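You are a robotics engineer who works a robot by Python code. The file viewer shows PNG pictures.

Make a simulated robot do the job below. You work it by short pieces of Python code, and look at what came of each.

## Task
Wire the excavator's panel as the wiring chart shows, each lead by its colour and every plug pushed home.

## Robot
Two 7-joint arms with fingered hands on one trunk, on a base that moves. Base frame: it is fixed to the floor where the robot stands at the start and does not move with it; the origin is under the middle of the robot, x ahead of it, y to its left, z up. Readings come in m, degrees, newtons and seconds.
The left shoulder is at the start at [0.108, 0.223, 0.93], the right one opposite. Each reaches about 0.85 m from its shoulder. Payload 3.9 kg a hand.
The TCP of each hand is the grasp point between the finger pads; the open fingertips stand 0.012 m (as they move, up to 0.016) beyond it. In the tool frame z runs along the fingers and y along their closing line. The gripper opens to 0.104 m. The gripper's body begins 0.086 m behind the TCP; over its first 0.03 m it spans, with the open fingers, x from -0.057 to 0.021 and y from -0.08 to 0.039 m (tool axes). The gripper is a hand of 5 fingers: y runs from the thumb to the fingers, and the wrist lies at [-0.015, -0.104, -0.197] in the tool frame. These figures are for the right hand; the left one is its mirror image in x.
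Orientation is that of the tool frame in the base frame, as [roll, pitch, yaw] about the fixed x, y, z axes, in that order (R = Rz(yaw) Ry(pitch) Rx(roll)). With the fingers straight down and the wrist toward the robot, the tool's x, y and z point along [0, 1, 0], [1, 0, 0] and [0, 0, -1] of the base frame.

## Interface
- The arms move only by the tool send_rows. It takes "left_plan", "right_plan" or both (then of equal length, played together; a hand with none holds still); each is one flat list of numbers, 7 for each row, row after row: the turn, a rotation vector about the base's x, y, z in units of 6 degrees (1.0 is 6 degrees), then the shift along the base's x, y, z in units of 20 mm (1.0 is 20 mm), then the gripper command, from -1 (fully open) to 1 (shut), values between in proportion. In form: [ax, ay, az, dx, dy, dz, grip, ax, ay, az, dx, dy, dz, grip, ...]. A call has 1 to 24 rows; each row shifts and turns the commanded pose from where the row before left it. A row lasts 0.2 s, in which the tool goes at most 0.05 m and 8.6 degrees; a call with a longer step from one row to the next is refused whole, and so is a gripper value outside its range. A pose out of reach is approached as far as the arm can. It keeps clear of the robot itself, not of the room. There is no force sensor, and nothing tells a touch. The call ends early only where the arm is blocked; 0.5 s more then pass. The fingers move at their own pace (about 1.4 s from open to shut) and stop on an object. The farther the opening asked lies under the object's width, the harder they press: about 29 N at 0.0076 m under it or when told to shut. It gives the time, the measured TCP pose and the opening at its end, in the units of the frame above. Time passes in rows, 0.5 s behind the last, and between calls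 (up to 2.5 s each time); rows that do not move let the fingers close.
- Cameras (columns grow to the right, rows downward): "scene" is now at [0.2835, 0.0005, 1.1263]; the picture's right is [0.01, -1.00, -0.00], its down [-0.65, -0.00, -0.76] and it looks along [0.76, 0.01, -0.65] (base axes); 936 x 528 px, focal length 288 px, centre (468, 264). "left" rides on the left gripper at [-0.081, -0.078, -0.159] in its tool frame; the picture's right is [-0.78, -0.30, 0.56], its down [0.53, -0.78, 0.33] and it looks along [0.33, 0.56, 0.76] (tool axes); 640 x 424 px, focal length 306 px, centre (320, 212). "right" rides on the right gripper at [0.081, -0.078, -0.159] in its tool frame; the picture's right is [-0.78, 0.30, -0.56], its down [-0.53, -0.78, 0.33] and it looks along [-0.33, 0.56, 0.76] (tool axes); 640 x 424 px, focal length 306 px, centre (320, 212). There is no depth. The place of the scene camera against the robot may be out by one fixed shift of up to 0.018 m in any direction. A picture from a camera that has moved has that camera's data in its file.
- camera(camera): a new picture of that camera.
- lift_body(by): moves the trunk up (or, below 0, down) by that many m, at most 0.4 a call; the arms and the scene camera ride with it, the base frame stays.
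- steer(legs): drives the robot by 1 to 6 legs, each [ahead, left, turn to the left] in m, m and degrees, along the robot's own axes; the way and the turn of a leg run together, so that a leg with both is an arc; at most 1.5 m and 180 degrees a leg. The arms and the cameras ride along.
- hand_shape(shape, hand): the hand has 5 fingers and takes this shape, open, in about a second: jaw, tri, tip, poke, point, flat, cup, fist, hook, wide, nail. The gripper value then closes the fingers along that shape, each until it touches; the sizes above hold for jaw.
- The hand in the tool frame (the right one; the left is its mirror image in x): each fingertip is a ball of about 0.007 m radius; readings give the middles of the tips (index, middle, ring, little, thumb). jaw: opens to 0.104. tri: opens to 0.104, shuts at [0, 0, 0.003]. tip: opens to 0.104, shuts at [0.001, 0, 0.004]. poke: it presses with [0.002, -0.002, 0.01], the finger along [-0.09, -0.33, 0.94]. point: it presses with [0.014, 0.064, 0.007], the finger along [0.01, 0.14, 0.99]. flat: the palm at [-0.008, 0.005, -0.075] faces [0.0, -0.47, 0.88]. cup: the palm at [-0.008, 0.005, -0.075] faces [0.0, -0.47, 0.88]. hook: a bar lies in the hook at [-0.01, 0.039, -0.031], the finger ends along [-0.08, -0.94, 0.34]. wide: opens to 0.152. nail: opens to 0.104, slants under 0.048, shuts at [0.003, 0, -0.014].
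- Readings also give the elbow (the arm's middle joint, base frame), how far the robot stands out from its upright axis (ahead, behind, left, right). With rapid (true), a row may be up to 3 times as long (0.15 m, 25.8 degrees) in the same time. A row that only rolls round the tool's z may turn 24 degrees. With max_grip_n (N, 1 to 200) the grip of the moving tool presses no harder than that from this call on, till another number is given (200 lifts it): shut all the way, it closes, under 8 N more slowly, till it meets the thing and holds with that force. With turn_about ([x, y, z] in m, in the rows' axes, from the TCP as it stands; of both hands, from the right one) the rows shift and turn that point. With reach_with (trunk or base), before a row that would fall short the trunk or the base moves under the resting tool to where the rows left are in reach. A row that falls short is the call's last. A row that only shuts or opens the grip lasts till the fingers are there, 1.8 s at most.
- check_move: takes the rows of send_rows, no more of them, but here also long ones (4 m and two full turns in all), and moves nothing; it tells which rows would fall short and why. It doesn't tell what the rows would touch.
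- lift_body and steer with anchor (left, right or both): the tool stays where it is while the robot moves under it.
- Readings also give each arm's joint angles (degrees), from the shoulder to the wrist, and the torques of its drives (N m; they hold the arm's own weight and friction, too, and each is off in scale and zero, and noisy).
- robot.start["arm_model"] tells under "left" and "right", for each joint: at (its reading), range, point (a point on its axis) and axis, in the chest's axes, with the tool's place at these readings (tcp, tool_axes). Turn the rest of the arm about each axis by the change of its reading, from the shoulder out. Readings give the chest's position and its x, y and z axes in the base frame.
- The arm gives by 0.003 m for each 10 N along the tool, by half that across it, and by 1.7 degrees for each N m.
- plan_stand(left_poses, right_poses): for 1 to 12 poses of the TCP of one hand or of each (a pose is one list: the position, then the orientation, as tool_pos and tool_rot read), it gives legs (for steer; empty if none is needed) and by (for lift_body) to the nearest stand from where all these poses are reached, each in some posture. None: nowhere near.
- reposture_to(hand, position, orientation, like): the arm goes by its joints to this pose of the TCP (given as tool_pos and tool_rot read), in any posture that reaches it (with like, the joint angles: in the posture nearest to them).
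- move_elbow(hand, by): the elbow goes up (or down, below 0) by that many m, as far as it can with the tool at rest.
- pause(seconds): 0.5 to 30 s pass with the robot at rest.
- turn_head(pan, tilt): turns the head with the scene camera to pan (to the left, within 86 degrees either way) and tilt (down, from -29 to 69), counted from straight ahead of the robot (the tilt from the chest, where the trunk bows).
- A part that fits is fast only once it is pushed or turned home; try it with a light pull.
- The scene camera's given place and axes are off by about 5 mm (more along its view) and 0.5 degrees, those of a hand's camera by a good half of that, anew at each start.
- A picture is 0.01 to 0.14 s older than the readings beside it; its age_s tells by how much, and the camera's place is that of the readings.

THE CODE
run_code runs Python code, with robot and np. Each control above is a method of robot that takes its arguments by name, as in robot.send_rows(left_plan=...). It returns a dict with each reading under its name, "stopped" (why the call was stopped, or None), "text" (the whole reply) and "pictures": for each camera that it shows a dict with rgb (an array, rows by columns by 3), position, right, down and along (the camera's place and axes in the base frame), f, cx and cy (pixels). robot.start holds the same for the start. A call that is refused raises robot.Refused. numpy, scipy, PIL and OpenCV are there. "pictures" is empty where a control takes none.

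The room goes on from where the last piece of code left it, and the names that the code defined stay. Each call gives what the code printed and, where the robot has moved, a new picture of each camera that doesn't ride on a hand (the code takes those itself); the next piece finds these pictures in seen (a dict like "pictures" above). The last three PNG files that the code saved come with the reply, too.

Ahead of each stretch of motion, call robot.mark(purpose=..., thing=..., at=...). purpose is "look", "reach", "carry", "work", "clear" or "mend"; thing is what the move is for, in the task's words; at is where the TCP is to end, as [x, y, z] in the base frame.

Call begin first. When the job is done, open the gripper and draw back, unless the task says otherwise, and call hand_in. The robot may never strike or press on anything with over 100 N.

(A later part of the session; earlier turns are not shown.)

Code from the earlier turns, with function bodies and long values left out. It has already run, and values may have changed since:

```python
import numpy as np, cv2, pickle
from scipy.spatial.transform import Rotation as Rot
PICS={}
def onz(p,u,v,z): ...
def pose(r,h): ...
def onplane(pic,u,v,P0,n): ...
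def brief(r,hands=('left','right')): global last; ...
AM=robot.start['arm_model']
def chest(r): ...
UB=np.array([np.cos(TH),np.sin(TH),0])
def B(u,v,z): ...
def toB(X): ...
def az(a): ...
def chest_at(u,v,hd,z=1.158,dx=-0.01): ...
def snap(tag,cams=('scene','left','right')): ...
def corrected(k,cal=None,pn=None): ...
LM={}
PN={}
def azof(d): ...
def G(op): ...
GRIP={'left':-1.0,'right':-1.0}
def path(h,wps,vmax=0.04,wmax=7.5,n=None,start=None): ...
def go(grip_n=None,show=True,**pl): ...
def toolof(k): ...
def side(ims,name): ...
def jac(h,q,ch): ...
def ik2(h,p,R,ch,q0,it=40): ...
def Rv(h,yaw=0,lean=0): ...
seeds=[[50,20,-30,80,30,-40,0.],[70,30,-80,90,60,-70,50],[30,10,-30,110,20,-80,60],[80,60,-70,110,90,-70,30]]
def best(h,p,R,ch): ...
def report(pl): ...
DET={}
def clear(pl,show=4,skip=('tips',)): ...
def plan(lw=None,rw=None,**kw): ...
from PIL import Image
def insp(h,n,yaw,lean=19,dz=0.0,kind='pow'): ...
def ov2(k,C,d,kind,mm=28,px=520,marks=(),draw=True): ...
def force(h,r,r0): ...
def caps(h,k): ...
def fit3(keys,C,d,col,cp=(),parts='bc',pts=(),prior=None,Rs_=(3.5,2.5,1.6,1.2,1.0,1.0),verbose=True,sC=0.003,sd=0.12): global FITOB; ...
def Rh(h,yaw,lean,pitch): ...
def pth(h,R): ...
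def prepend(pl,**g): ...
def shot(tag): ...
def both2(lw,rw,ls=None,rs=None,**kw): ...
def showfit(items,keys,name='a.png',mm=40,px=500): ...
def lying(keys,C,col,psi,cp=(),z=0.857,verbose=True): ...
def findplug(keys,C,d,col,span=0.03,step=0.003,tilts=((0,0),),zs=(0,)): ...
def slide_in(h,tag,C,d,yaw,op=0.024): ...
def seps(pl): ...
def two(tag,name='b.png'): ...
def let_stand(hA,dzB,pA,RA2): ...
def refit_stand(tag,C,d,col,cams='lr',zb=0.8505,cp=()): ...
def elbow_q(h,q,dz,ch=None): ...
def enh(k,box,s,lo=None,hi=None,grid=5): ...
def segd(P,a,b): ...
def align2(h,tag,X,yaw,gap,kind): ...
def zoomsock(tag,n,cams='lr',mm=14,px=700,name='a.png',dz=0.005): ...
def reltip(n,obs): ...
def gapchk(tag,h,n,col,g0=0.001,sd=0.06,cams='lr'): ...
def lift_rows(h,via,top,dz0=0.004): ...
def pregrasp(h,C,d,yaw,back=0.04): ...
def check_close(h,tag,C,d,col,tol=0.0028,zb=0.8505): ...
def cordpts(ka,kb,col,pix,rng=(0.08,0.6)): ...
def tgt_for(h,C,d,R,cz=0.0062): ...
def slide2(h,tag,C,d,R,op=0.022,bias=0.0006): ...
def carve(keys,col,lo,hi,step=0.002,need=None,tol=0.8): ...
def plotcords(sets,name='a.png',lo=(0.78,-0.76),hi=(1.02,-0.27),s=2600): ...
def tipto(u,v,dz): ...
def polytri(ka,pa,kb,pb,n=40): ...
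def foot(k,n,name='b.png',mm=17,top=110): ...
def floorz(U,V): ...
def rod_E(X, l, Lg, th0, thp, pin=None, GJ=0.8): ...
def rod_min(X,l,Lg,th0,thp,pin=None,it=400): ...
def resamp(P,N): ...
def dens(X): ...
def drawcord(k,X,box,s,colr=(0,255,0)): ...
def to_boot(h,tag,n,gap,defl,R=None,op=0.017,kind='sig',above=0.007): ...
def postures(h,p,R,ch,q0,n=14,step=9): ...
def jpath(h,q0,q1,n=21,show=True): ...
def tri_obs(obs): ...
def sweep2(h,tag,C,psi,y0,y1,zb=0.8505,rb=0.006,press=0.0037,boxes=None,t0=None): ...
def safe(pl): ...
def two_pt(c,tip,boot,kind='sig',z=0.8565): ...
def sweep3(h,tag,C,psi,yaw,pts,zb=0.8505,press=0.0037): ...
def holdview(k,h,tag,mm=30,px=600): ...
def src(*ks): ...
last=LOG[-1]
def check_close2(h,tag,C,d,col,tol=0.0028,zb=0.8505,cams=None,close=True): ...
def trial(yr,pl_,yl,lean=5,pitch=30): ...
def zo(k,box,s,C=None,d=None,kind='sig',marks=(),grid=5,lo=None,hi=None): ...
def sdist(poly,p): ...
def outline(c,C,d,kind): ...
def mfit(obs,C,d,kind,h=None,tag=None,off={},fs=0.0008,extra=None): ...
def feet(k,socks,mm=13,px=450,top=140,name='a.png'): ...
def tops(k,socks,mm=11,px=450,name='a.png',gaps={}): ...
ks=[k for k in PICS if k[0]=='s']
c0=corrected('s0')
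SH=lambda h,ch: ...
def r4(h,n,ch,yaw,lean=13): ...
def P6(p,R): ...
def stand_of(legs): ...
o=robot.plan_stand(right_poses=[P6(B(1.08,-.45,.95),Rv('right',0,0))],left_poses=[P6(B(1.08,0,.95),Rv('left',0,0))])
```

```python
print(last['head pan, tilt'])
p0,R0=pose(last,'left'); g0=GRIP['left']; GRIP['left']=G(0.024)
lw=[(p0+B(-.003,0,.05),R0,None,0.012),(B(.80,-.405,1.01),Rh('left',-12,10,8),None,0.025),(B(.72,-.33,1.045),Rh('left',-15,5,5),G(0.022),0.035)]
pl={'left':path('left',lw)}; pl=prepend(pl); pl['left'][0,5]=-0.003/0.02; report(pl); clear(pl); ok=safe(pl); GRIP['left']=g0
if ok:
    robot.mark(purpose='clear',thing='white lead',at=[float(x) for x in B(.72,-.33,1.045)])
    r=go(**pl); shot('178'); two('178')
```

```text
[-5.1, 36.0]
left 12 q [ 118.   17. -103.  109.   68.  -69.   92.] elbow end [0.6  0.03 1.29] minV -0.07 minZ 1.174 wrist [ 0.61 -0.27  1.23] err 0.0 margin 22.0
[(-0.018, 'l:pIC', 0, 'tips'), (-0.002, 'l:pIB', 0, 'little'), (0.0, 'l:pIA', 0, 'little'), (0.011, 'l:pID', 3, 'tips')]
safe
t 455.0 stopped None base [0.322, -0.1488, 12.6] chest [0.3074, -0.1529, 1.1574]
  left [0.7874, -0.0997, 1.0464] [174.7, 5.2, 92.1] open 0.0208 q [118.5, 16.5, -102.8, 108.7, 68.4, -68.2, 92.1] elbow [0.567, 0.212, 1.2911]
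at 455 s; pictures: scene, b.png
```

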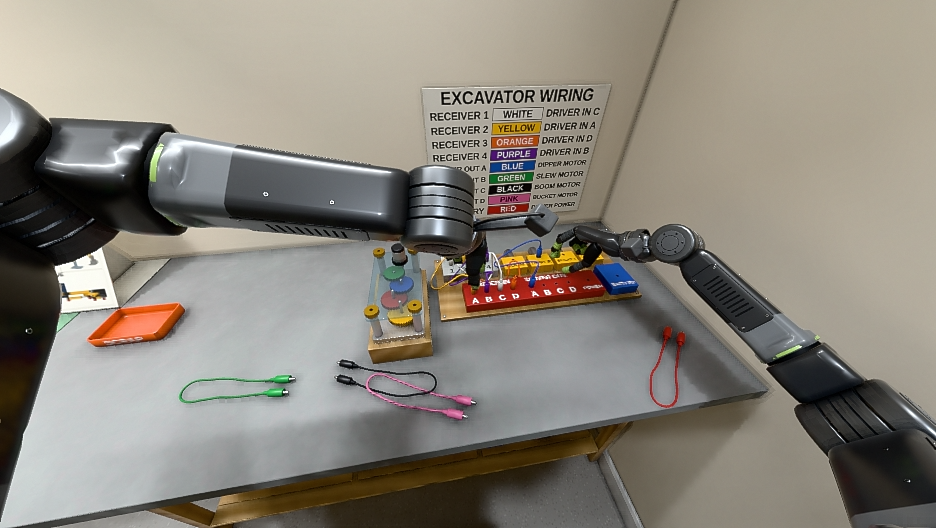

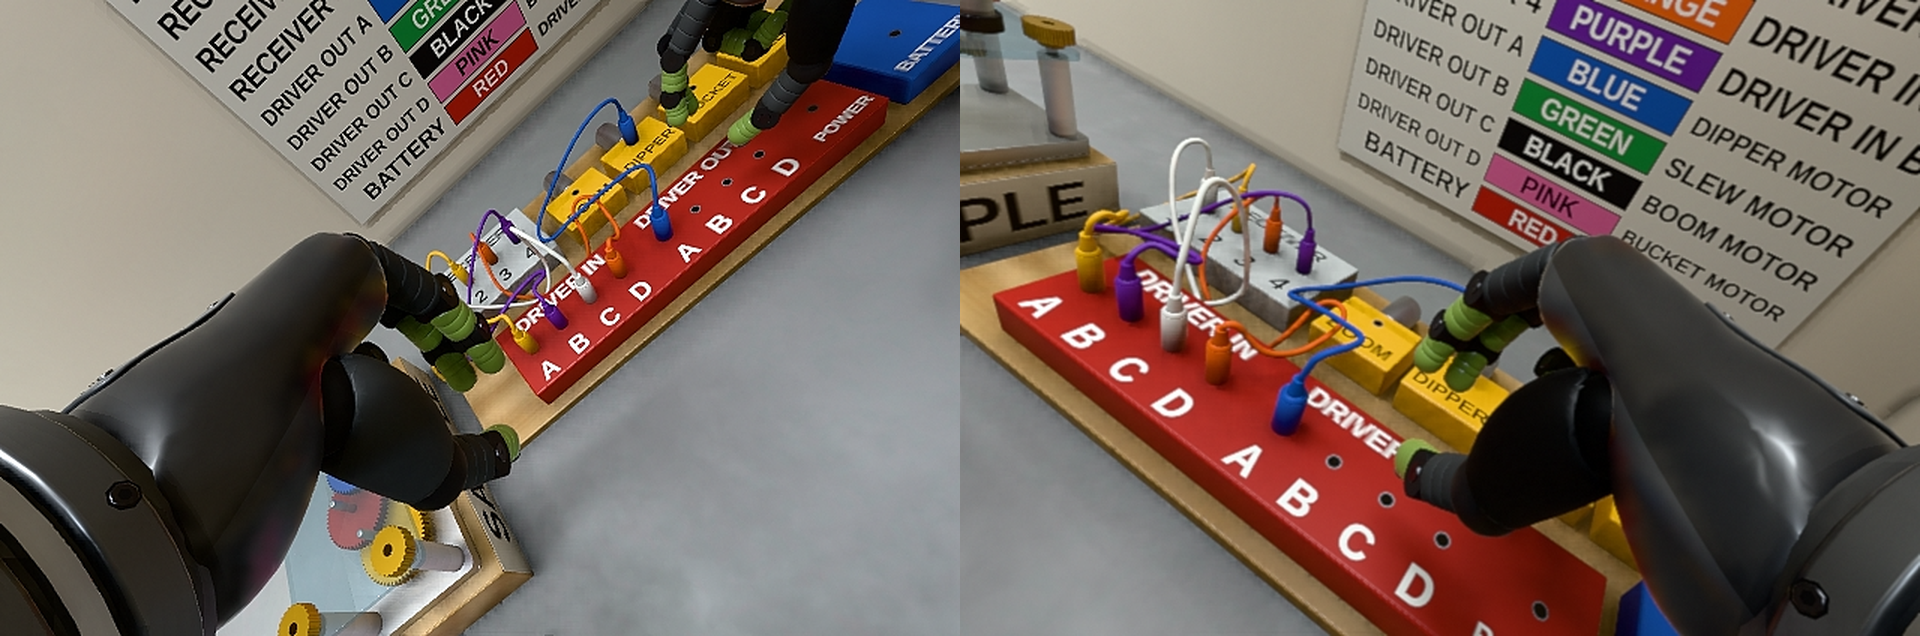

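```python
robot.mark(purpose='look',thing='room for the base under the bench',at=[float(x) for x in pose(last,'left')[0]])
r=robot.turn_head(pan=-5.1,tilt=60); brief(r,())
snap('179',('scene',)); Image.fromarray(PICS['s179']['rgb']).resize((1872,1056),Image.LANCZOS).save('a.png')
```

```text
t 456.2 stopped None base [0.322, -0.1488, 12.6] chest [0.3075, -0.1529, 1.1574]
at 456 s; pictures: scene, a.png
```

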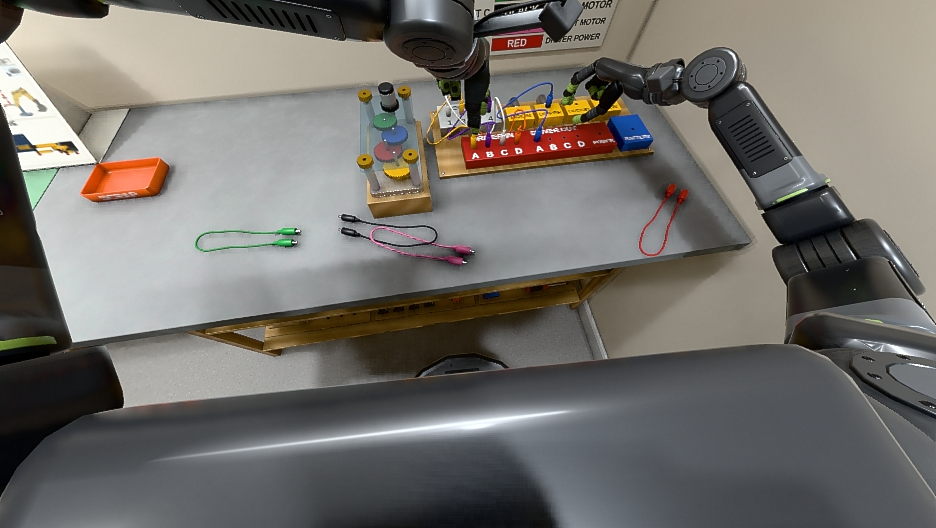

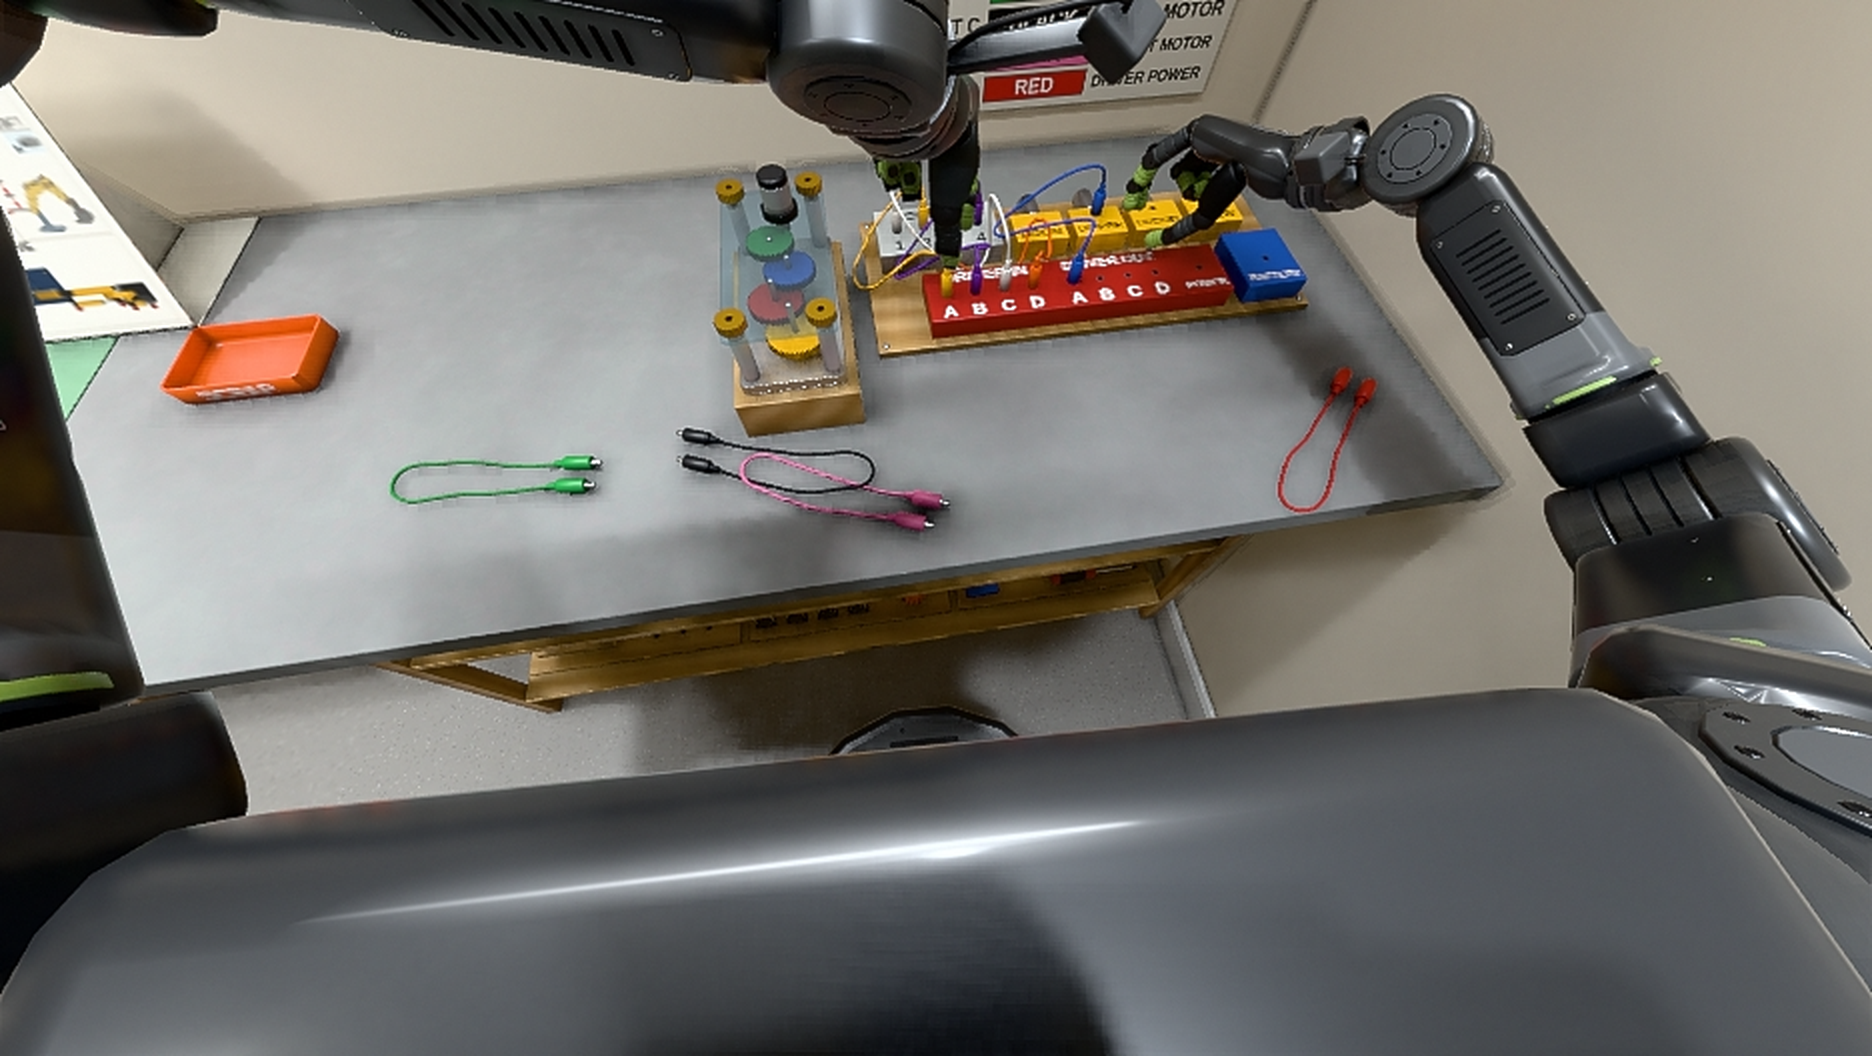

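```python
c=corrected('s179'); print(toB(c['position']))
for z in (0.05,0.2,0.3): print(z,[toB(onz(c,*p,z)).round(3)[:2].tolist() for p in ((460,353.5),(417,376),(508,368))],'shelf',toB(onz(c,450,323.5,z)).round(3))
print('bench edge',toB(onz(c,450,283,0.85)).round(3), 'chest front',toB(onz(c,450,373,1.2)).round(3))
def low_elbow(h,p,R,ch,q0):
    o=postures(h,p,R,ch,q0,n=12,step=8); lo,hi=np.array(AM[h]['range']).T
    return [(int(x[1][2]),x[2][1].round(3),x[2][2].round(2),int(np.minimum(x[1]-lo,hi-x[1]).min())) for x in o if np.minimum(x[1]-lo,hi-x[1]).min()>5][::2]
for st in [(.32,-.26,-12),(.33,-.27,-15)]:
    ch=chest_at(*st); print(st)
    for nm,p,R in [('stand',B(.73,-.40,.89),Rh('right',0,18,4)),('mid',B(.725,-.47,.99),Rh('right',-8,20,8)),('top',B(.70,-.47,1.14),Rh('right',-10,12,10)),('pink',B(.605,-.289,.86),Rv('right',-21,0)),('red',B(.673,-.751,.86),Rv('right',-10,0))]:
        print('  ',nm,low_elbow('right',p,R,ch,[60,50,-45,115,60,-70,50]))
```

```text
[ 0.339  -0.2468  1.3347]
0.05 [[0.551, -0.258], [0.493, -0.066], [0.457, -0.448]] shelf [ 0.689 -0.235  0.05 ]
0.2 [[0.526, -0.257], [0.475, -0.087], [0.443, -0.424]] shelf [ 0.648 -0.237  0.2  ]
0.3 [[0.51, -0.256], [0.463, -0.101], [0.434, -0.409]] shelf [ 0.621 -0.238  0.3  ]
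bench edge [ 0.545 -0.254  0.85 ] chest front [ 0.354 -0.242  1.2  ]
(0.32, -0.26, -12)
   stand [(-114, np.float64(-0.739), np.float64(1.17), 18), (-104, np.float64(-0.746), np.float64(1.14), 18), (-94, np.float64(-0.748), np.float64(1.1), 18), (-84, np.float64(-0.746), np.float64(1.07), 18), (-73, np.float64(-0.738), np.float64(1.03), 18), (-63, np.float64(-0.726), np.float64(1.0), 18), (-53, np.float64(-0.706), np.float64(0.96), 18), (-44, np.float64(-0.679), np.float64(0.93), 18), (-35, np.float64(-0.644), np.float64(0.9), 18), (-28, np.float64(-0.601), np.float64(0.87), 18), (-21, np.float64(-0.554), np.float64(0.85), 18), (-15, np.float64(-0.503), np.float64(0.85), 18)]
   mid [(-108, np.float64(-0.784), np.float64(1.2), 11), (-96, np.float64(-0.787), np.float64(1.17), 11), (-85, np.float64(-0.788), np.float64(1.14), 11), (-74, np.float64(-0.785), np.float64(1.12), 11), (-63, np.float64(-0.779), np.float64(1.09), 11), (-52, np.float64(-0.769), np.float64(1.05), 11), (-42, np.float64(-0.753), np.float64(1.02), 11), (-33, np.float64(-0.729), np.float64(0.98), 11), (-25, np.float64(-0.696), np.float64(0.95), 11), (-18, np.float64(-0.656), np.float64(0.92), 11), (-12, np.float64(-0.61), np.float64(0.89), 10), (-6, np.float64(-0.562), np.float64(0.88), 5)]
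   top [(-100, np.float64(-0.764), np.float64(1.29), 13), (-89, np.float64(-0.769), np.float64(1.26), 13), (-78, np.float64(-0.77), np.float64(1.24), 13), (-68, np.float64(-0.768), np.float64(1.21), 13), (-57, np.float64(-0.762), np.float64(1.18), 13), (-47, np.float64(-0.749), np.float64(1.15), 13), (-38, np.float64(-0.729), np.float64(1.11), 6)]
   pink [(-125, np.float64(-0.435), np.float64(1.29), 6), (-121, np.float64(-0.47), np.float64(1.25), 12), (-117, np.float64(-0.5), np.float64(1.21), 16), (-112, np.float64(-0.524), np.float64(1.16), 14), (-106, np.float64(-0.54), np.float64(1.11), 6)]
   red [(-111, np.float64(-0.811), np.float64(1.15), 32), (-99, np.float64(-0.811), np.float64(1.14), 32), (-87, np.float64(-0.811), np.float64(1.14), 32), (-76, np.float64(-0.81), np.float64(1.13), 32), (-64, np.float64(-0.81), np.float64(1.13), 32), (-52, np.float64(-0.809), np.float64(1.12), 32), (-40, np.float64(-0.807), np.float64(1.11), 32), (-28, np.float64(-0.804), np.float64(1.09), 32), (-17, np.float64(-0.798), np.float64(1.07), 32), (-7, np.float64(-0.785), np.float64(1.03), 32), (0, np.float64(-0.763), np.float64(0.99), 32), (6, np.float64(-0.735), np.float64(0.95), 32)]
(0.33, -0.27, -15)
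   stand [(-115, np.float64(-0.739), np.float64(1.18), 19), (-105, np.float64(-0.748), np.float64(1.14), 19), (-95, np.float64(-0.751), np.float64(1.1), 19), (-85, np.float64(-0.749), np.float64(1.07), 19), (-75, np.float64(-0.741), np.float64(1.03), 19), (-65, np.float64(-0.727), np.float64(0.99), 19), (-55, np.float64(-0.706), np.float64(0.96), 19), (-46, np.float64(-0.677), np.float64(0.92), 19), (-38, np.float64(-0.641), np.float64(0.89), 19), (-31, np.float64(-0.597), np.float64(0.87), 19), (-24, np.float64(-0.549), np.float64(0.85), 19), (-18, np.float64(-0.498), np.float64(0.85), 18)]
   mid [(-108, np.float64(-0.787), np.float64(1.21), 11), (-98, np.float64(-0.792), np.float64(1.18), 11), (-87, np.float64(-0.793), np.float64(1.15), 11), (-76, np.float64(-0.79), np.float64(1.12), 11), (-65, np.float64(-0.783), np.float64(1.08), 11), (-55, np.float64(-0.772), np.float64(1.05), 11), (-45, np.float64(-0.753), np.float64(1.01), 11), (-36, np.float64(-0.727), np.float64(0.97), 11), (-28, np.float64(-0.693), np.float64(0.94), 11), (-21, np.float64(-0.651), np.float64(0.91), 11), (-15, np.float64(-0.605), np.float64(0.89), 9)]
   top [(-100, np.float64(-0.765), np.float64(1.3), 13), (-90, np.float64(-0.771), np.float64(1.27), 13), (-79, np.float64(-0.774), np.float64(1.24), 13), (-68, np.float64(-0.772), np.float64(1.21), 13), (-58, np.float64(-0.765), np.float64(1.18), 13), (-49, np.float64(-0.752), np.float64(1.15), 13), (-40, np.float64(-0.731), np.float64(1.12), 5)]
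   pink [(-121, np.float64(-0.459), np.float64(1.27), 6), (-117, np.float64(-0.491), np.float64(1.22), 11), (-113, np.float64(-0.517), np.float64(1.17), 15), (-108, np.float64(-0.535), np.float64(1.13), 8)]
   red [(-112, np.float64(-0.82), np.float64(1.15), 31), (-100, np.float64(-0.82), np.float64(1.14), 31), (-88, np.float64(-0.819), np.float64(1.13), 31), (-76, np.float64(-0.818), np.float64(1.12), 31), (-65, np.float64(-0.817), np.float64(1.11), 31), (-53, np.float64(-0.815), np.float64(1.1), 31), (-41, np.float64(-0.812), np.float64(1.09), 31), (-29, np.float64(-0.806), np.float64(1.07), 31), (-18, np.float64(-0.796), np.float64(1.04), 31), (-8, np.float64(-0.778), np.float64(1.0), 31), (0, np.float64(-0.753), np.float64(0.96), 31), (5, np.float64(-0.721), np.float64(0.92), 31)]
at 456 s; pictures: none, as the robot has not moved
```

```python
seedsL=[[100,20,-100,100,60,-60,60],[90,60,-90,100,110,-60,-60],[110,40,-90,80,120,-90,-120],[100,30,-100,80,100,-80,-150],[120,20,-100,90,0,-90,150],[100,20,-110,70,-40,-90,120]]
def best2(h,p,R,ch,ss):
    lo,hi=np.array(AM[h]['range']).T; out=[]
    for s in ss:
        q,n,P=ik2(h,p,R,ch,s,60)
        if n<1e-3 and q[5]<-12: out.append((int(np.minimum(q-lo,hi-q).min()),q.round().astype(int).tolist()))
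    return sorted(out)[-1] if out else None
for st in [(.33,-.25,-12),(.335,-.26,-15),(.34,-.265,-18)]:
    ch=chest_at(*st)
    print(st,'sh',SH('left',ch).round(2),SH('right',ch).round(3),'L',{n:[r4('left',n,ch,y) for y in(-30,-12)] for n in('OC','OD','PW')},'R',{n:[r4('right',n,ch,y) for y in(-15,0)] for n in('Boom','Bucket','Slew','BT')})
    for nm,p,y in [('black',(.716,-.071),-15),('green idx',(.707,.039),171),('green lit',(.707,.039),-9),('pink idx',(.586,-.269),159),('pink lit',(.605,-.289),-21)]:
        print('   ',nm,best2('left',B(*p,.86),Rv('left',y,0),ch,seedsL))
    print('    green by right',best2('right',B(.707,.039,.86),Rv('right',-9,0),ch,seedsL+seeds))
```

```text
(0.33, -0.25, -12) sh [ 0.4  -0.04  1.16] [ 0.31  -0.473  1.156] L {'OC': [62, 62], 'OD': [52, 51], 'PW': [-1, -1]} R {'Boom': [76, 71], 'Bucket': [67, 58], 'Slew': [56, 44], 'BT': [83, 75]}
    black (0, [106, 75, -131, 143, 29, -61, 84])
    green idx (15, [96, 66, -112, 104, 110, -100, -140])
    green lit (3, [107, 104, -128, 141, 38, -53, 56])
    pink idx (31, [90, 16, -105, 107, 119, -83, -104])
    pink lit (2, [95, 12, -118, 141, 39, -93, 127])
    green by right None
(0.335, -0.26, -15) sh [ 0.42 -0.05  1.16] [ 0.303 -0.482  1.156] L {'OC': [70, 70], 'OD': [61, 60], 'PW': [41, -1]} R {'Boom': [74, 69], 'Bucket': [65, 57], 'Slew': [55, 43], 'BT': [83, 75]}
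    black None
    green idx (15, [97, 73, -113, 107, 109, -100, -141])
    green lit (1, [105, 114, -125, 142, 40, -52, 50])
    pink idx (32, [90, 21, -105, 112, 118, -81, -101])
    pink lit None
    green by right None
(0.34, -0.265, -18) sh [ 0.43 -0.06  1.16] [ 0.297 -0.485  1.156] L {'OC': [76, 76], 'OD': [67, 67], 'PW': [50, 49]} R {'Boom': [72, 67], 'Bucket': [63, 55], 'Slew': [53, 40], 'BT': [82, 74]}
    black None
    green idx (14, [97, 79, -113, 111, 108, -100, -140])
    green lit (0, [104, 122, -124, 143, 41, -51, 45])
    pink idx (28, [90, 25, -105, 116, 117, -79, -99])
    pink lit None
    green by right None
at 456 s; pictures: none, as the robot has not moved
```

```python
r=robot.turn_head(pan=-5.1,tilt=38); brief(r,())
shot('180'); cs=corrected('s178')
K1,e1=two_pt(corrected('s177'),(336,361.5),(357,366),'pow',z=0.857); K2,e2=two_pt(corrected('s177'),(333.3,376.3),(355,383),'pow',z=0.857)
print(toB(K1),azof(e1),toB(K2),azof(e2))
K1,e1=lying(['s177','s180'],K1,'black',azof(e1)); K2,e2=lying(['s177','s180'],K2,'black',azof(e2)); print(toB(K1),azof(e1),toB(K2),azof(e2))
showfit([(K1,e1,'pow'),(K2,e2,'pow')],['s180'],'a.png',mm=60,px=700)
yw=azof(e1)-90; hov=K1-e1*0.022+az(yw)*0.006; hov[2]=0.888
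pl=plan(lw=[(B(.685,-.20,1.04),Rv('left',yw,0),G(0.022)),(B(.69,-.085,.99),Rv('left',yw,0),None,0.03),(hov,Rv('left',yw,0),None,0.025)]); safe(pl)
```

```text
t 457.5 stopped None base [0.322, -0.1488, 12.6] chest [0.3074, -0.1529, 1.1574]
length 0.0453 0.0455
length 0.0468 0.0455
[ 0.7174 -0.0748  0.857 ] 67.40365384549473 [ 0.684  -0.0751  0.857 ] 63.38955602507791
fit n [45, 44] rms 0.38 C [ 0.7171 -0.0748  0.857 ] d [ 0.366  0.931 -0.005] sd mm [0.31 0.43 0.49] deg [1.  0.9]
fit n [45, 46] rms 0.43 C [ 0.6838 -0.0753  0.857 ] d [ 0.458  0.889 -0.001] sd mm [0.28 0.42 0.49] deg [0.9 0.9]
[ 0.7171 -0.0748  0.857 ] 68.52655764503535 [ 0.6838 -0.0753  0.857 ] 62.76290608088173
left 13 q [ 104.   56. -118.  126.   47.  -53.   71.] elbow end [0.52 0.22 1.19] minV 0.053 minZ 1.186 wrist [ 0.62 -0.04  1.09] err 0.0 margin 12.0
[(-0.007, 'l:gear', 12, 'fing'), (0.082, 'l:bench', 12, 'mcp'), (0.119, 'l:gearmotor', 12, 'fing'), (0.157, 'l:pIA', 0, 'tips')]
safe
at 458 s; pictures: scene, a.png
```

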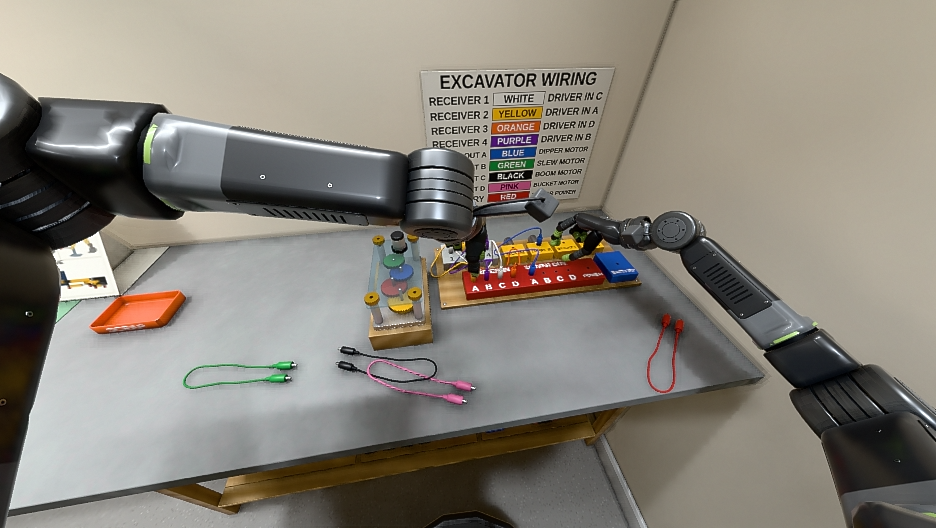

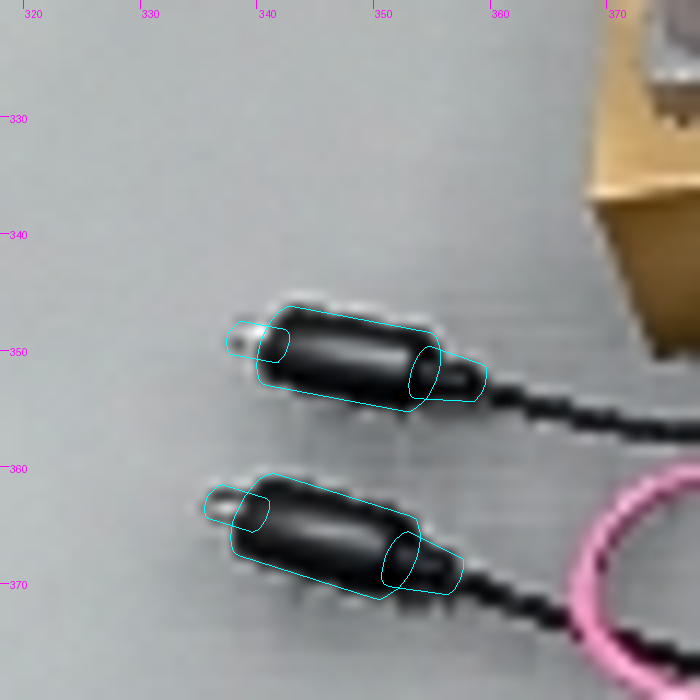

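```python
c=corrected('s180'); print('foot',toB(onz(c,373.8,350.8,0.8505)).round(4))
tri_obs([('s180',368.3,336.9),('l153',519,259)]); print(toB(onz(corrected('l153'),519.5,265.5,0.8505)).round(4), toB(LM['kFL']))
GB={'gear':([0.712,-0.243,0.85],[0.93,-0.123,0.987])}
for y0 in (5,0,-8):
    hov=K1-e1*0.022+az(y0)*0.006; hov[2]=0.888
    print(y0); rows,w=sweep2('left','180',K1,azof(e1),y0,azof(e1)-90+3,rb=0.0066,boxes=GB,t0=(hov,Rv('left',y0,0)))
```

```text
foot [ 0.7124 -0.1235  0.8505]
[ 0.711  -0.1234  0.9003] [('s180', [-0.17, 0.17]), ('l153', [0.03, -0.29])]
[ 0.7121 -0.1251  0.8505] [ 0.7333 -0.1457  0.9842]
5
[ 0.7152 -0.0913  0.8692] {'gear': 0.017}
[ 0.7152 -0.0913  0.8622] {'gear': 0.017}
[ 0.7079 -0.0862  0.8622] {'gear': 0.0221}
[ 0.7181 -0.0742  0.8617] {'gear': 0.0171}
[ 0.7181 -0.0742  0.8575] {'gear': 0.0171}
0
[ 0.7153 -0.0928  0.8692] {'gear': 0.0117}
[ 0.7153 -0.0928  0.8622] {'gear': 0.0117}
[ 0.7079 -0.0878  0.8622] {'gear': 0.0167}
[ 0.7181 -0.0742  0.8617] {'gear': 0.0171}
[ 0.7181 -0.0742  0.8575] {'gear': 0.0171}
-8
[ 0.7151 -0.0953  0.8692] {'gear': 0.0032}
[ 0.7151 -0.0953  0.8622] {'gear': 0.0032}
[ 0.7078 -0.0903  0.8622] {'gear': 0.0083}
[ 0.7181 -0.0742  0.8617] {'gear': 0.0171}
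[ 0.7181 -0.0742  0.8575] {'gear': 0.0171}
at 458 s; pictures: none, as the robot has not moved
```

```python
hov=B(.714,-.087,.888); Rk=Rv('left',2,0)
pl=plan(lw=[(B(.675,-.20,1.04),Rv('left',-8,0),G(0.022)),(B(.685,-.088,1.0),Rk,None,0.03),(B(.705,-.083,.93),Rk,None,0.025),(hov,Rk,None,0.02)])
if safe(pl):
    robot.mark(purpose='reach',thing='black lead plug',at=[float(x) for x in K1])
    r=go(**pl); shot('181'); cp=caps('left','181')
    K1,e1=lying(['l181','s180'],K1,'black',azof(e1),cp=cp); K2,e2=lying(['l181','s180'],K2,'black',azof(e2),cp=cp); print(toB(K1),azof(e1),toB(K2),azof(e2))
    showfit([(K1,e1,'pow'),(K2,e2,'pow')],['l181'],'a.png',mm=70,px=800); print(PN.get('l181'),DET.get('l181'))
```

```text
left 14 q [ 107.   49. -121.  128.   45.  -69.   99.] elbow end [0.54 0.2  1.2 ] minV 0.047 minZ 1.201 wrist [ 0.6  -0.08  1.09] err 0.0 margin 9.0
[(0.015, 'l:gear', 13, 'mcp'), (0.082, 'l:bench', 13, 'mcp'), (0.13, 'l:gearmotor', 13, 'fing'), (0.158, 'l:pIA', 0, 'tips')]
safe
t 460.7 stopped None base [0.322, -0.1488, 12.6] chest [0.3086, -0.1516, 1.1595]
  left [0.7058, 0.1311, 0.8888] [-179.9, 0.2, 109.3] open 0.0214 q [106.5, 49.5, -121.0, 127.9, 44.3, -69.2, 98.7] elbow [0.4625, 0.3566, 1.199]
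fit n [44, 31] rms 0.67 C [ 0.7168 -0.074   0.8576] d [0.375 0.927 0.017] sd mm [0.14 0.3  0.44] deg [0.4 0.7]
fit n [26, 46] rms 0.75 C [ 0.6829 -0.0752  0.859 ] d [ 0.435  0.9   -0.005] sd mm [0.09 0.26 0.41] deg [0.5 0.9]
[ 0.7168 -0.074   0.8576] 67.998833657662 [ 0.6829 -0.0752  0.859 ] 64.21562580835244
None None
at 461 s; pictures: scene, a.png
```

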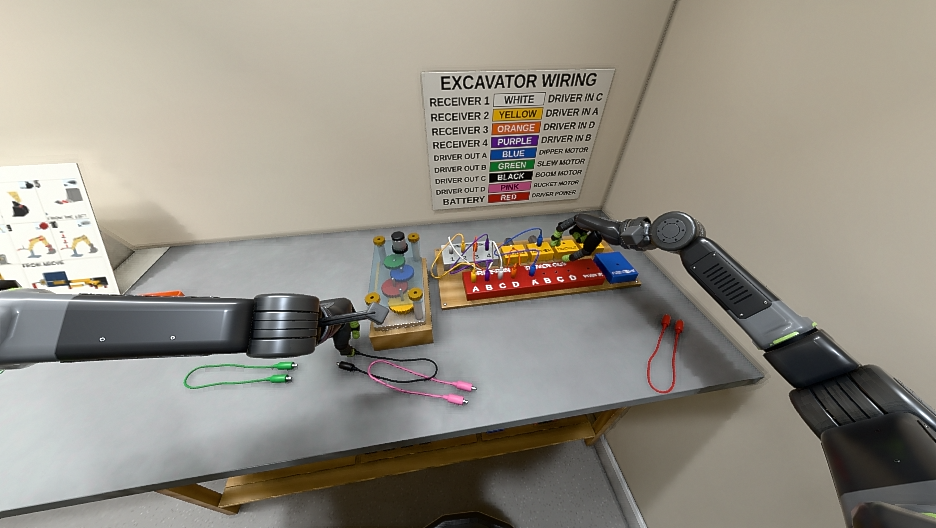

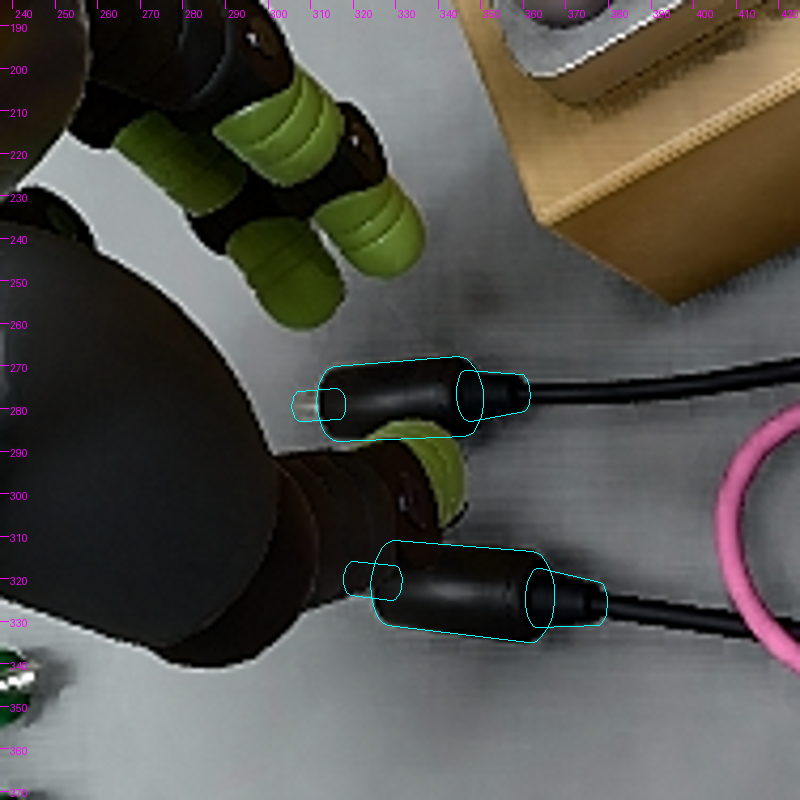

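```python
rows,w=sweep2('left','181',K1,azof(e1),1,azof(e1)-90+2,rb=0.0066,boxes=GB); report({'left':rows})
if safe({'left':rows}):
    r0=last; r=go(left=rows); print(force('left',r,r0),np.array(r['left_fingertips'])[[0,1,4]].tolist())
    shot('182'); C1,d1=lying(['l182'],K1,'black',azof(e1),cp=caps('left','182')); t,R=toolof('l182'); print('in tool',R.T@(C1-t),R.T@d1)
    showfit([(C1,d1,'pow'),(K2,e2,'pow')],['l182'],'a.png',mm=55,px=800)
```

```text
[ 0.716  -0.0929  0.8692] {'gear': 0.0123}
[ 0.716  -0.0929  0.8622] {'gear': 0.0123}
[ 0.7087 -0.0878  0.8622] {'gear': 0.0174}
[ 0.7184 -0.0755  0.8617] {'gear': 0.0148}
[ 0.7184 -0.0755  0.8575] {'gear': 0.0148}
left 11 q [ 106.   56. -128.  124.   40.  -47.   77.] elbow end [0.52 0.23 1.19] minV 0.191 minZ 1.186 wrist [ 0.62 -0.03  1.06] err 0.0 margin 17.0
safe
t 463.2 stopped None base [0.322, -0.1488, 12.6] chest [0.3064, -0.1522, 1.1618]
  left [0.709, 0.1407, 0.8618] [179.7, 0.2, 87.5] open 0.0223 q [103.7, 56.5, -124.0, 123.4, 41.3, -48.2, 74.7] elbow [0.4279, 0.3747, 1.1844]
(array([-3.4,  2.1, 14.3]), array([-5.37, -0.43, -3.38, -1.  ,  0.68, -0.37, -0.27])) [[-0.0087, 0.0186, 0.0034], [0.009, 0.0173, 0.0042], [-0.0009, -0.0187, 0.0031]]
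fit n [28] rms 0.7 C [ 0.7164 -0.0751  0.857 ] d [0.37  0.929 0.016] sd mm [0.27 0.32 0.48] deg [0.8 0.8]
in tool [ 0.0018 -0.0033  0.0045] [ 0.9992  0.033  -0.021 ]
at 463 s; pictures: scene, a.png
```

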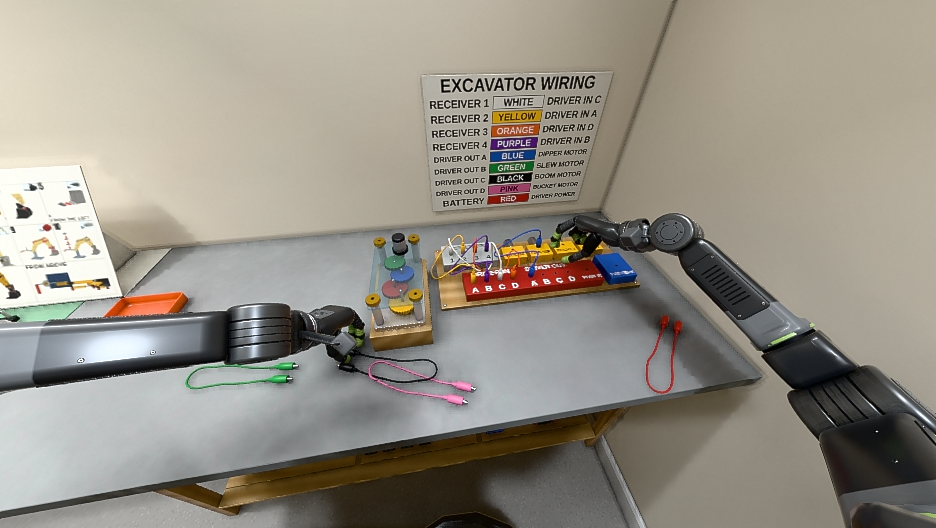

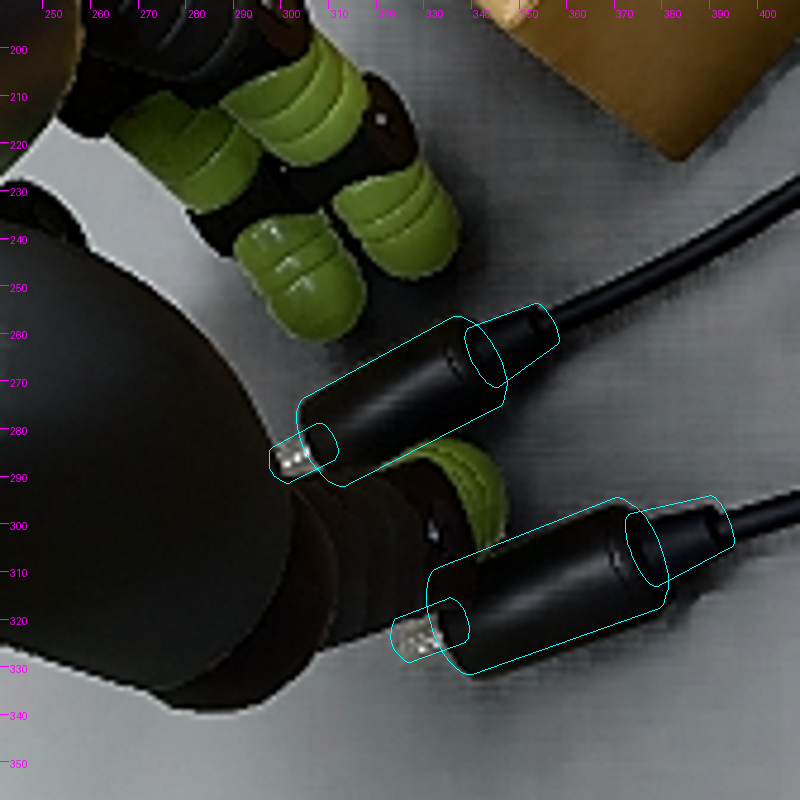

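```python
r=go(grip_n=7,left=np.array([[0,0,0,0,0,0,1.0]])); print(np.array(r['left_fingertips'])[[0,1,4]].tolist())
robot.mark(purpose='carry',thing='black lead',at=[float(x) for x in B(.77,-.315,1.193)])
rows=np.zeros((5,7)); rows[:,5]=np.array([2.5,2.5,4,7,8])/20; rows[:,6]=1
r=go(left=rows); print(np.array(r['left_fingertips'])[[0,1,4]].tolist())
shot('183')
t,R=toolof('l183'); C1,d1=fit3(['l183'],t+R@np.array([0.0018,-0.003,0.004]),R@np.array([1,0,0.]),'black',caps('left','183'),parts='bc'); print('in tool',R.T@(C1-t),R.T@d1)
side([holdview('l183','left','183'),holdview('l156','left','156'),ov2('l183',C1,d1,'pow',mm=36,px=600)],'b.png')
```

```text
t 464.8 stopped None base [0.322, -0.1488, 12.6] chest [0.3069, -0.1524, 1.1604]
  left [0.7071, 0.1416, 0.8638] [179.9, 0.3, 87.6] open 0.0054 q [103.9, 56.5, -124.1, 123.4, 41.9, -48.2, 74.3] elbow [0.4264, 0.3732, 1.1843]
[[-0.0088, 0.008, 0.0044], [0.0092, 0.009, 0.0028], [-0.0014, -0.0164, 0.0033]]
t 467.0 stopped None base [0.322, -0.1488, 12.6] chest [0.3072, -0.1519, 1.1606]
  left [0.7095, 0.1431, 0.8792] [179.8, 0.1, 87.7] open 0.004 q [106.2, 57.3, -123.1, 124.8, 44.8, -49.8, 72.6] elbow [0.4214, 0.377, 1.1926]
[[-0.0092, 0.0091, 0.0037], [0.0077, 0.0088, 0.0045], [-0.0011, -0.0149, 0.0038]]
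fit n [14] rms 0.38 C [ 0.7144 -0.0749  0.8769] d [0.313 0.95  0.013] sd mm [1.12 1.06 2.23] deg [2.  2.1]
in tool [ 0.0009 -0.004   0.0037] [ 0.9996 -0.0242 -0.0137]
at 467 s; pictures: scene, b.png
```

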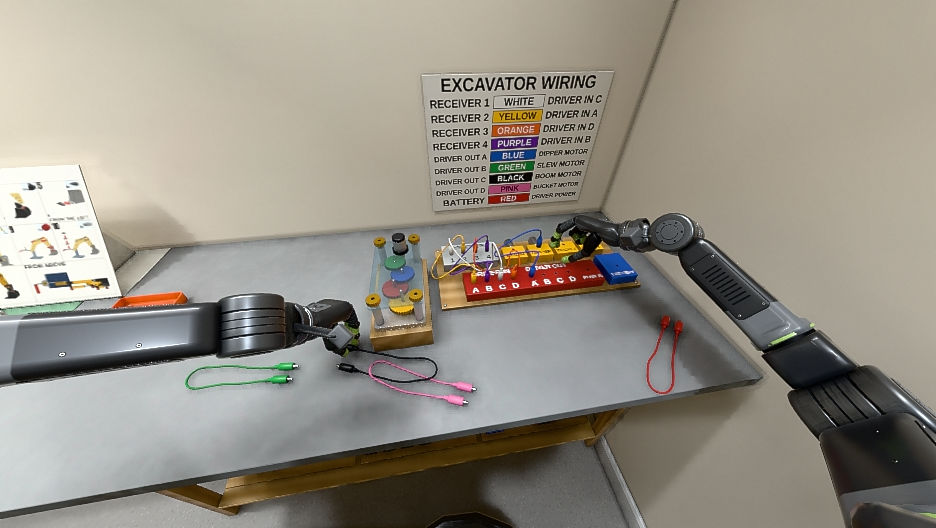

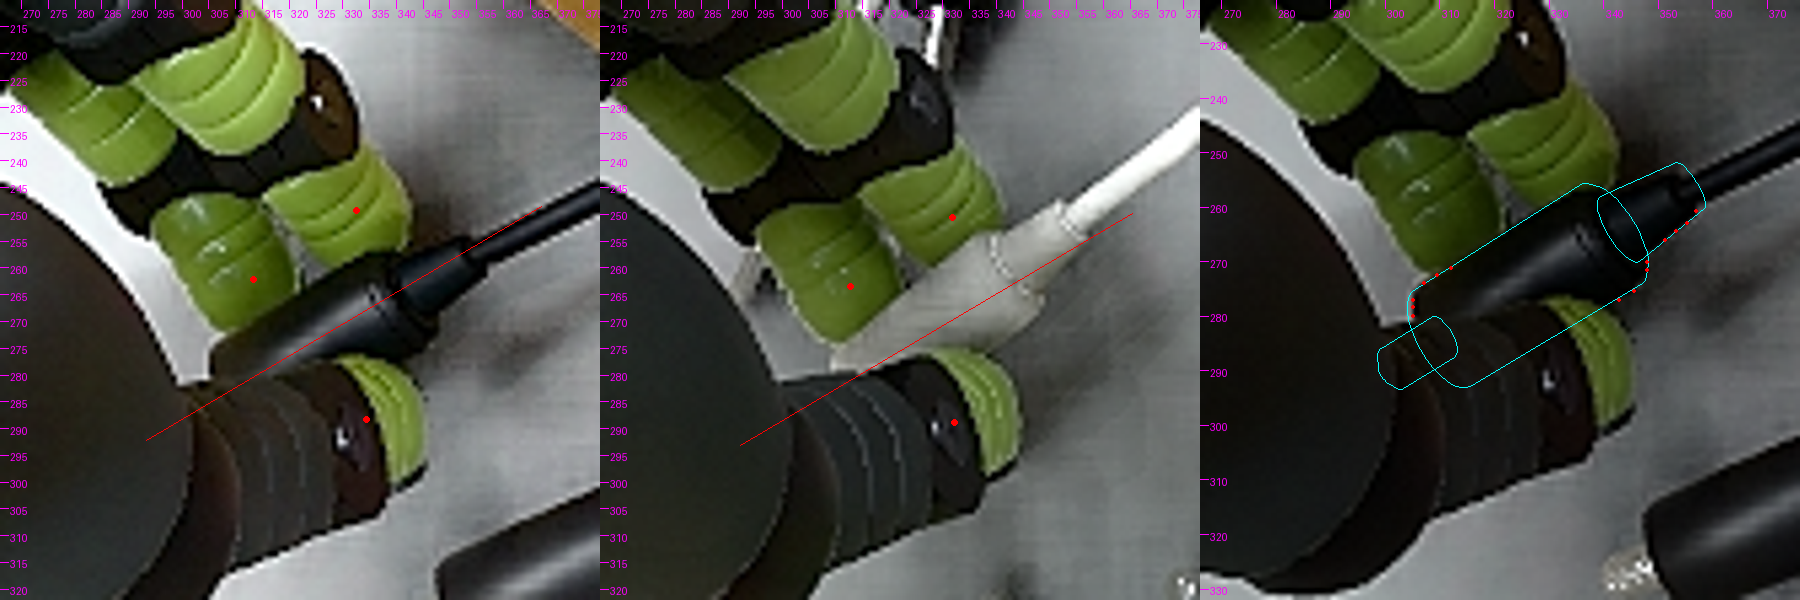

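```python
lw=[(B(.70,-.078,.96),Rv('left',-28),1,0.016),(B(.69,-.10,1.12),Rv('left',-32),1,0.02),(B(.69,-.135,1.235),Rv('left',-35),1,0.018),(B(.715,-.24,1.24),Rv('left',-35),1,0.02),(B(.765,-.325,1.225),Rv('left',-25),1,0.016),(B(.765,-.325,1.196),Rv('left',-25),1,0.008)]
rw=[(B(.80,-.54,.985),Rh('right',10,20,15)),(B(.728,-.465,.915),Rh('right',3,16,2),G(0.026))]
pl=both2(lw,rw)
if safe(pl):
    robot.mark(purpose='carry',thing='black lead: let its other plug stand up',at=[float(x) for x in B(.765,-.325,1.196)])
    r=go(**pl); print(np.array(r['left_fingertips'])[[0,1,4]].tolist(),r['stands out'])
    shot('184'); two('184')
```

```text
left 37 q [ 136.   11. -107.   81.  105.  -65.   50.] elbow end [0.55 0.01 1.38] minV 0.003 minZ 1.196 wrist [ 0.67 -0.27  1.39] err 0.0 margin 15.0
right 37 q [ 48.  55. -46. 117.  54. -66.  48.] elbow end [ 0.4  -0.73  1.03] minV -0.748 minZ 1.023 wrist [ 0.62 -0.54  1.1 ] err 0.0 margin 27.0
[(0.008, 'l:gear', 5, 'fing'), (0.029, 'r:wallR', 21, 'elbow'), (0.043, 'r:pOA', 0, 'tips'), (0.052, 'r:pID', 36, 'fing'), (0.065, 'r:pIC', 36, 'fing')]
safe
t 476.1 stopped None base [0.322, -0.1488, 12.6] chest [0.3087, -0.1526, 1.1586]
  left [0.8278, -0.0825, 1.1971] [-179.9, -0.3, 82.3] open 0.0048 q [136.9, 11.1, -108.1, 80.9, 106.4, -64.5, 48.7] elbow [0.5221, 0.172, 1.3783]
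  right [0.834, -0.2266, 0.915] [177.9, -16.6, 111.1] open 0.027 q [48.8, 55.3, -46.5, 116.7, 54.9, -65.4, 48.5] elbow [0.5981, -0.5835, 1.0277]
[[-0.0077, 0.0091, 0.005], [0.0084, 0.0094, 0.0043], [-0.0003, -0.0152, 0.0037]] [0.56, 0.382, 0.338, 0.564]
at 476 s; pictures: scene, b.png
```

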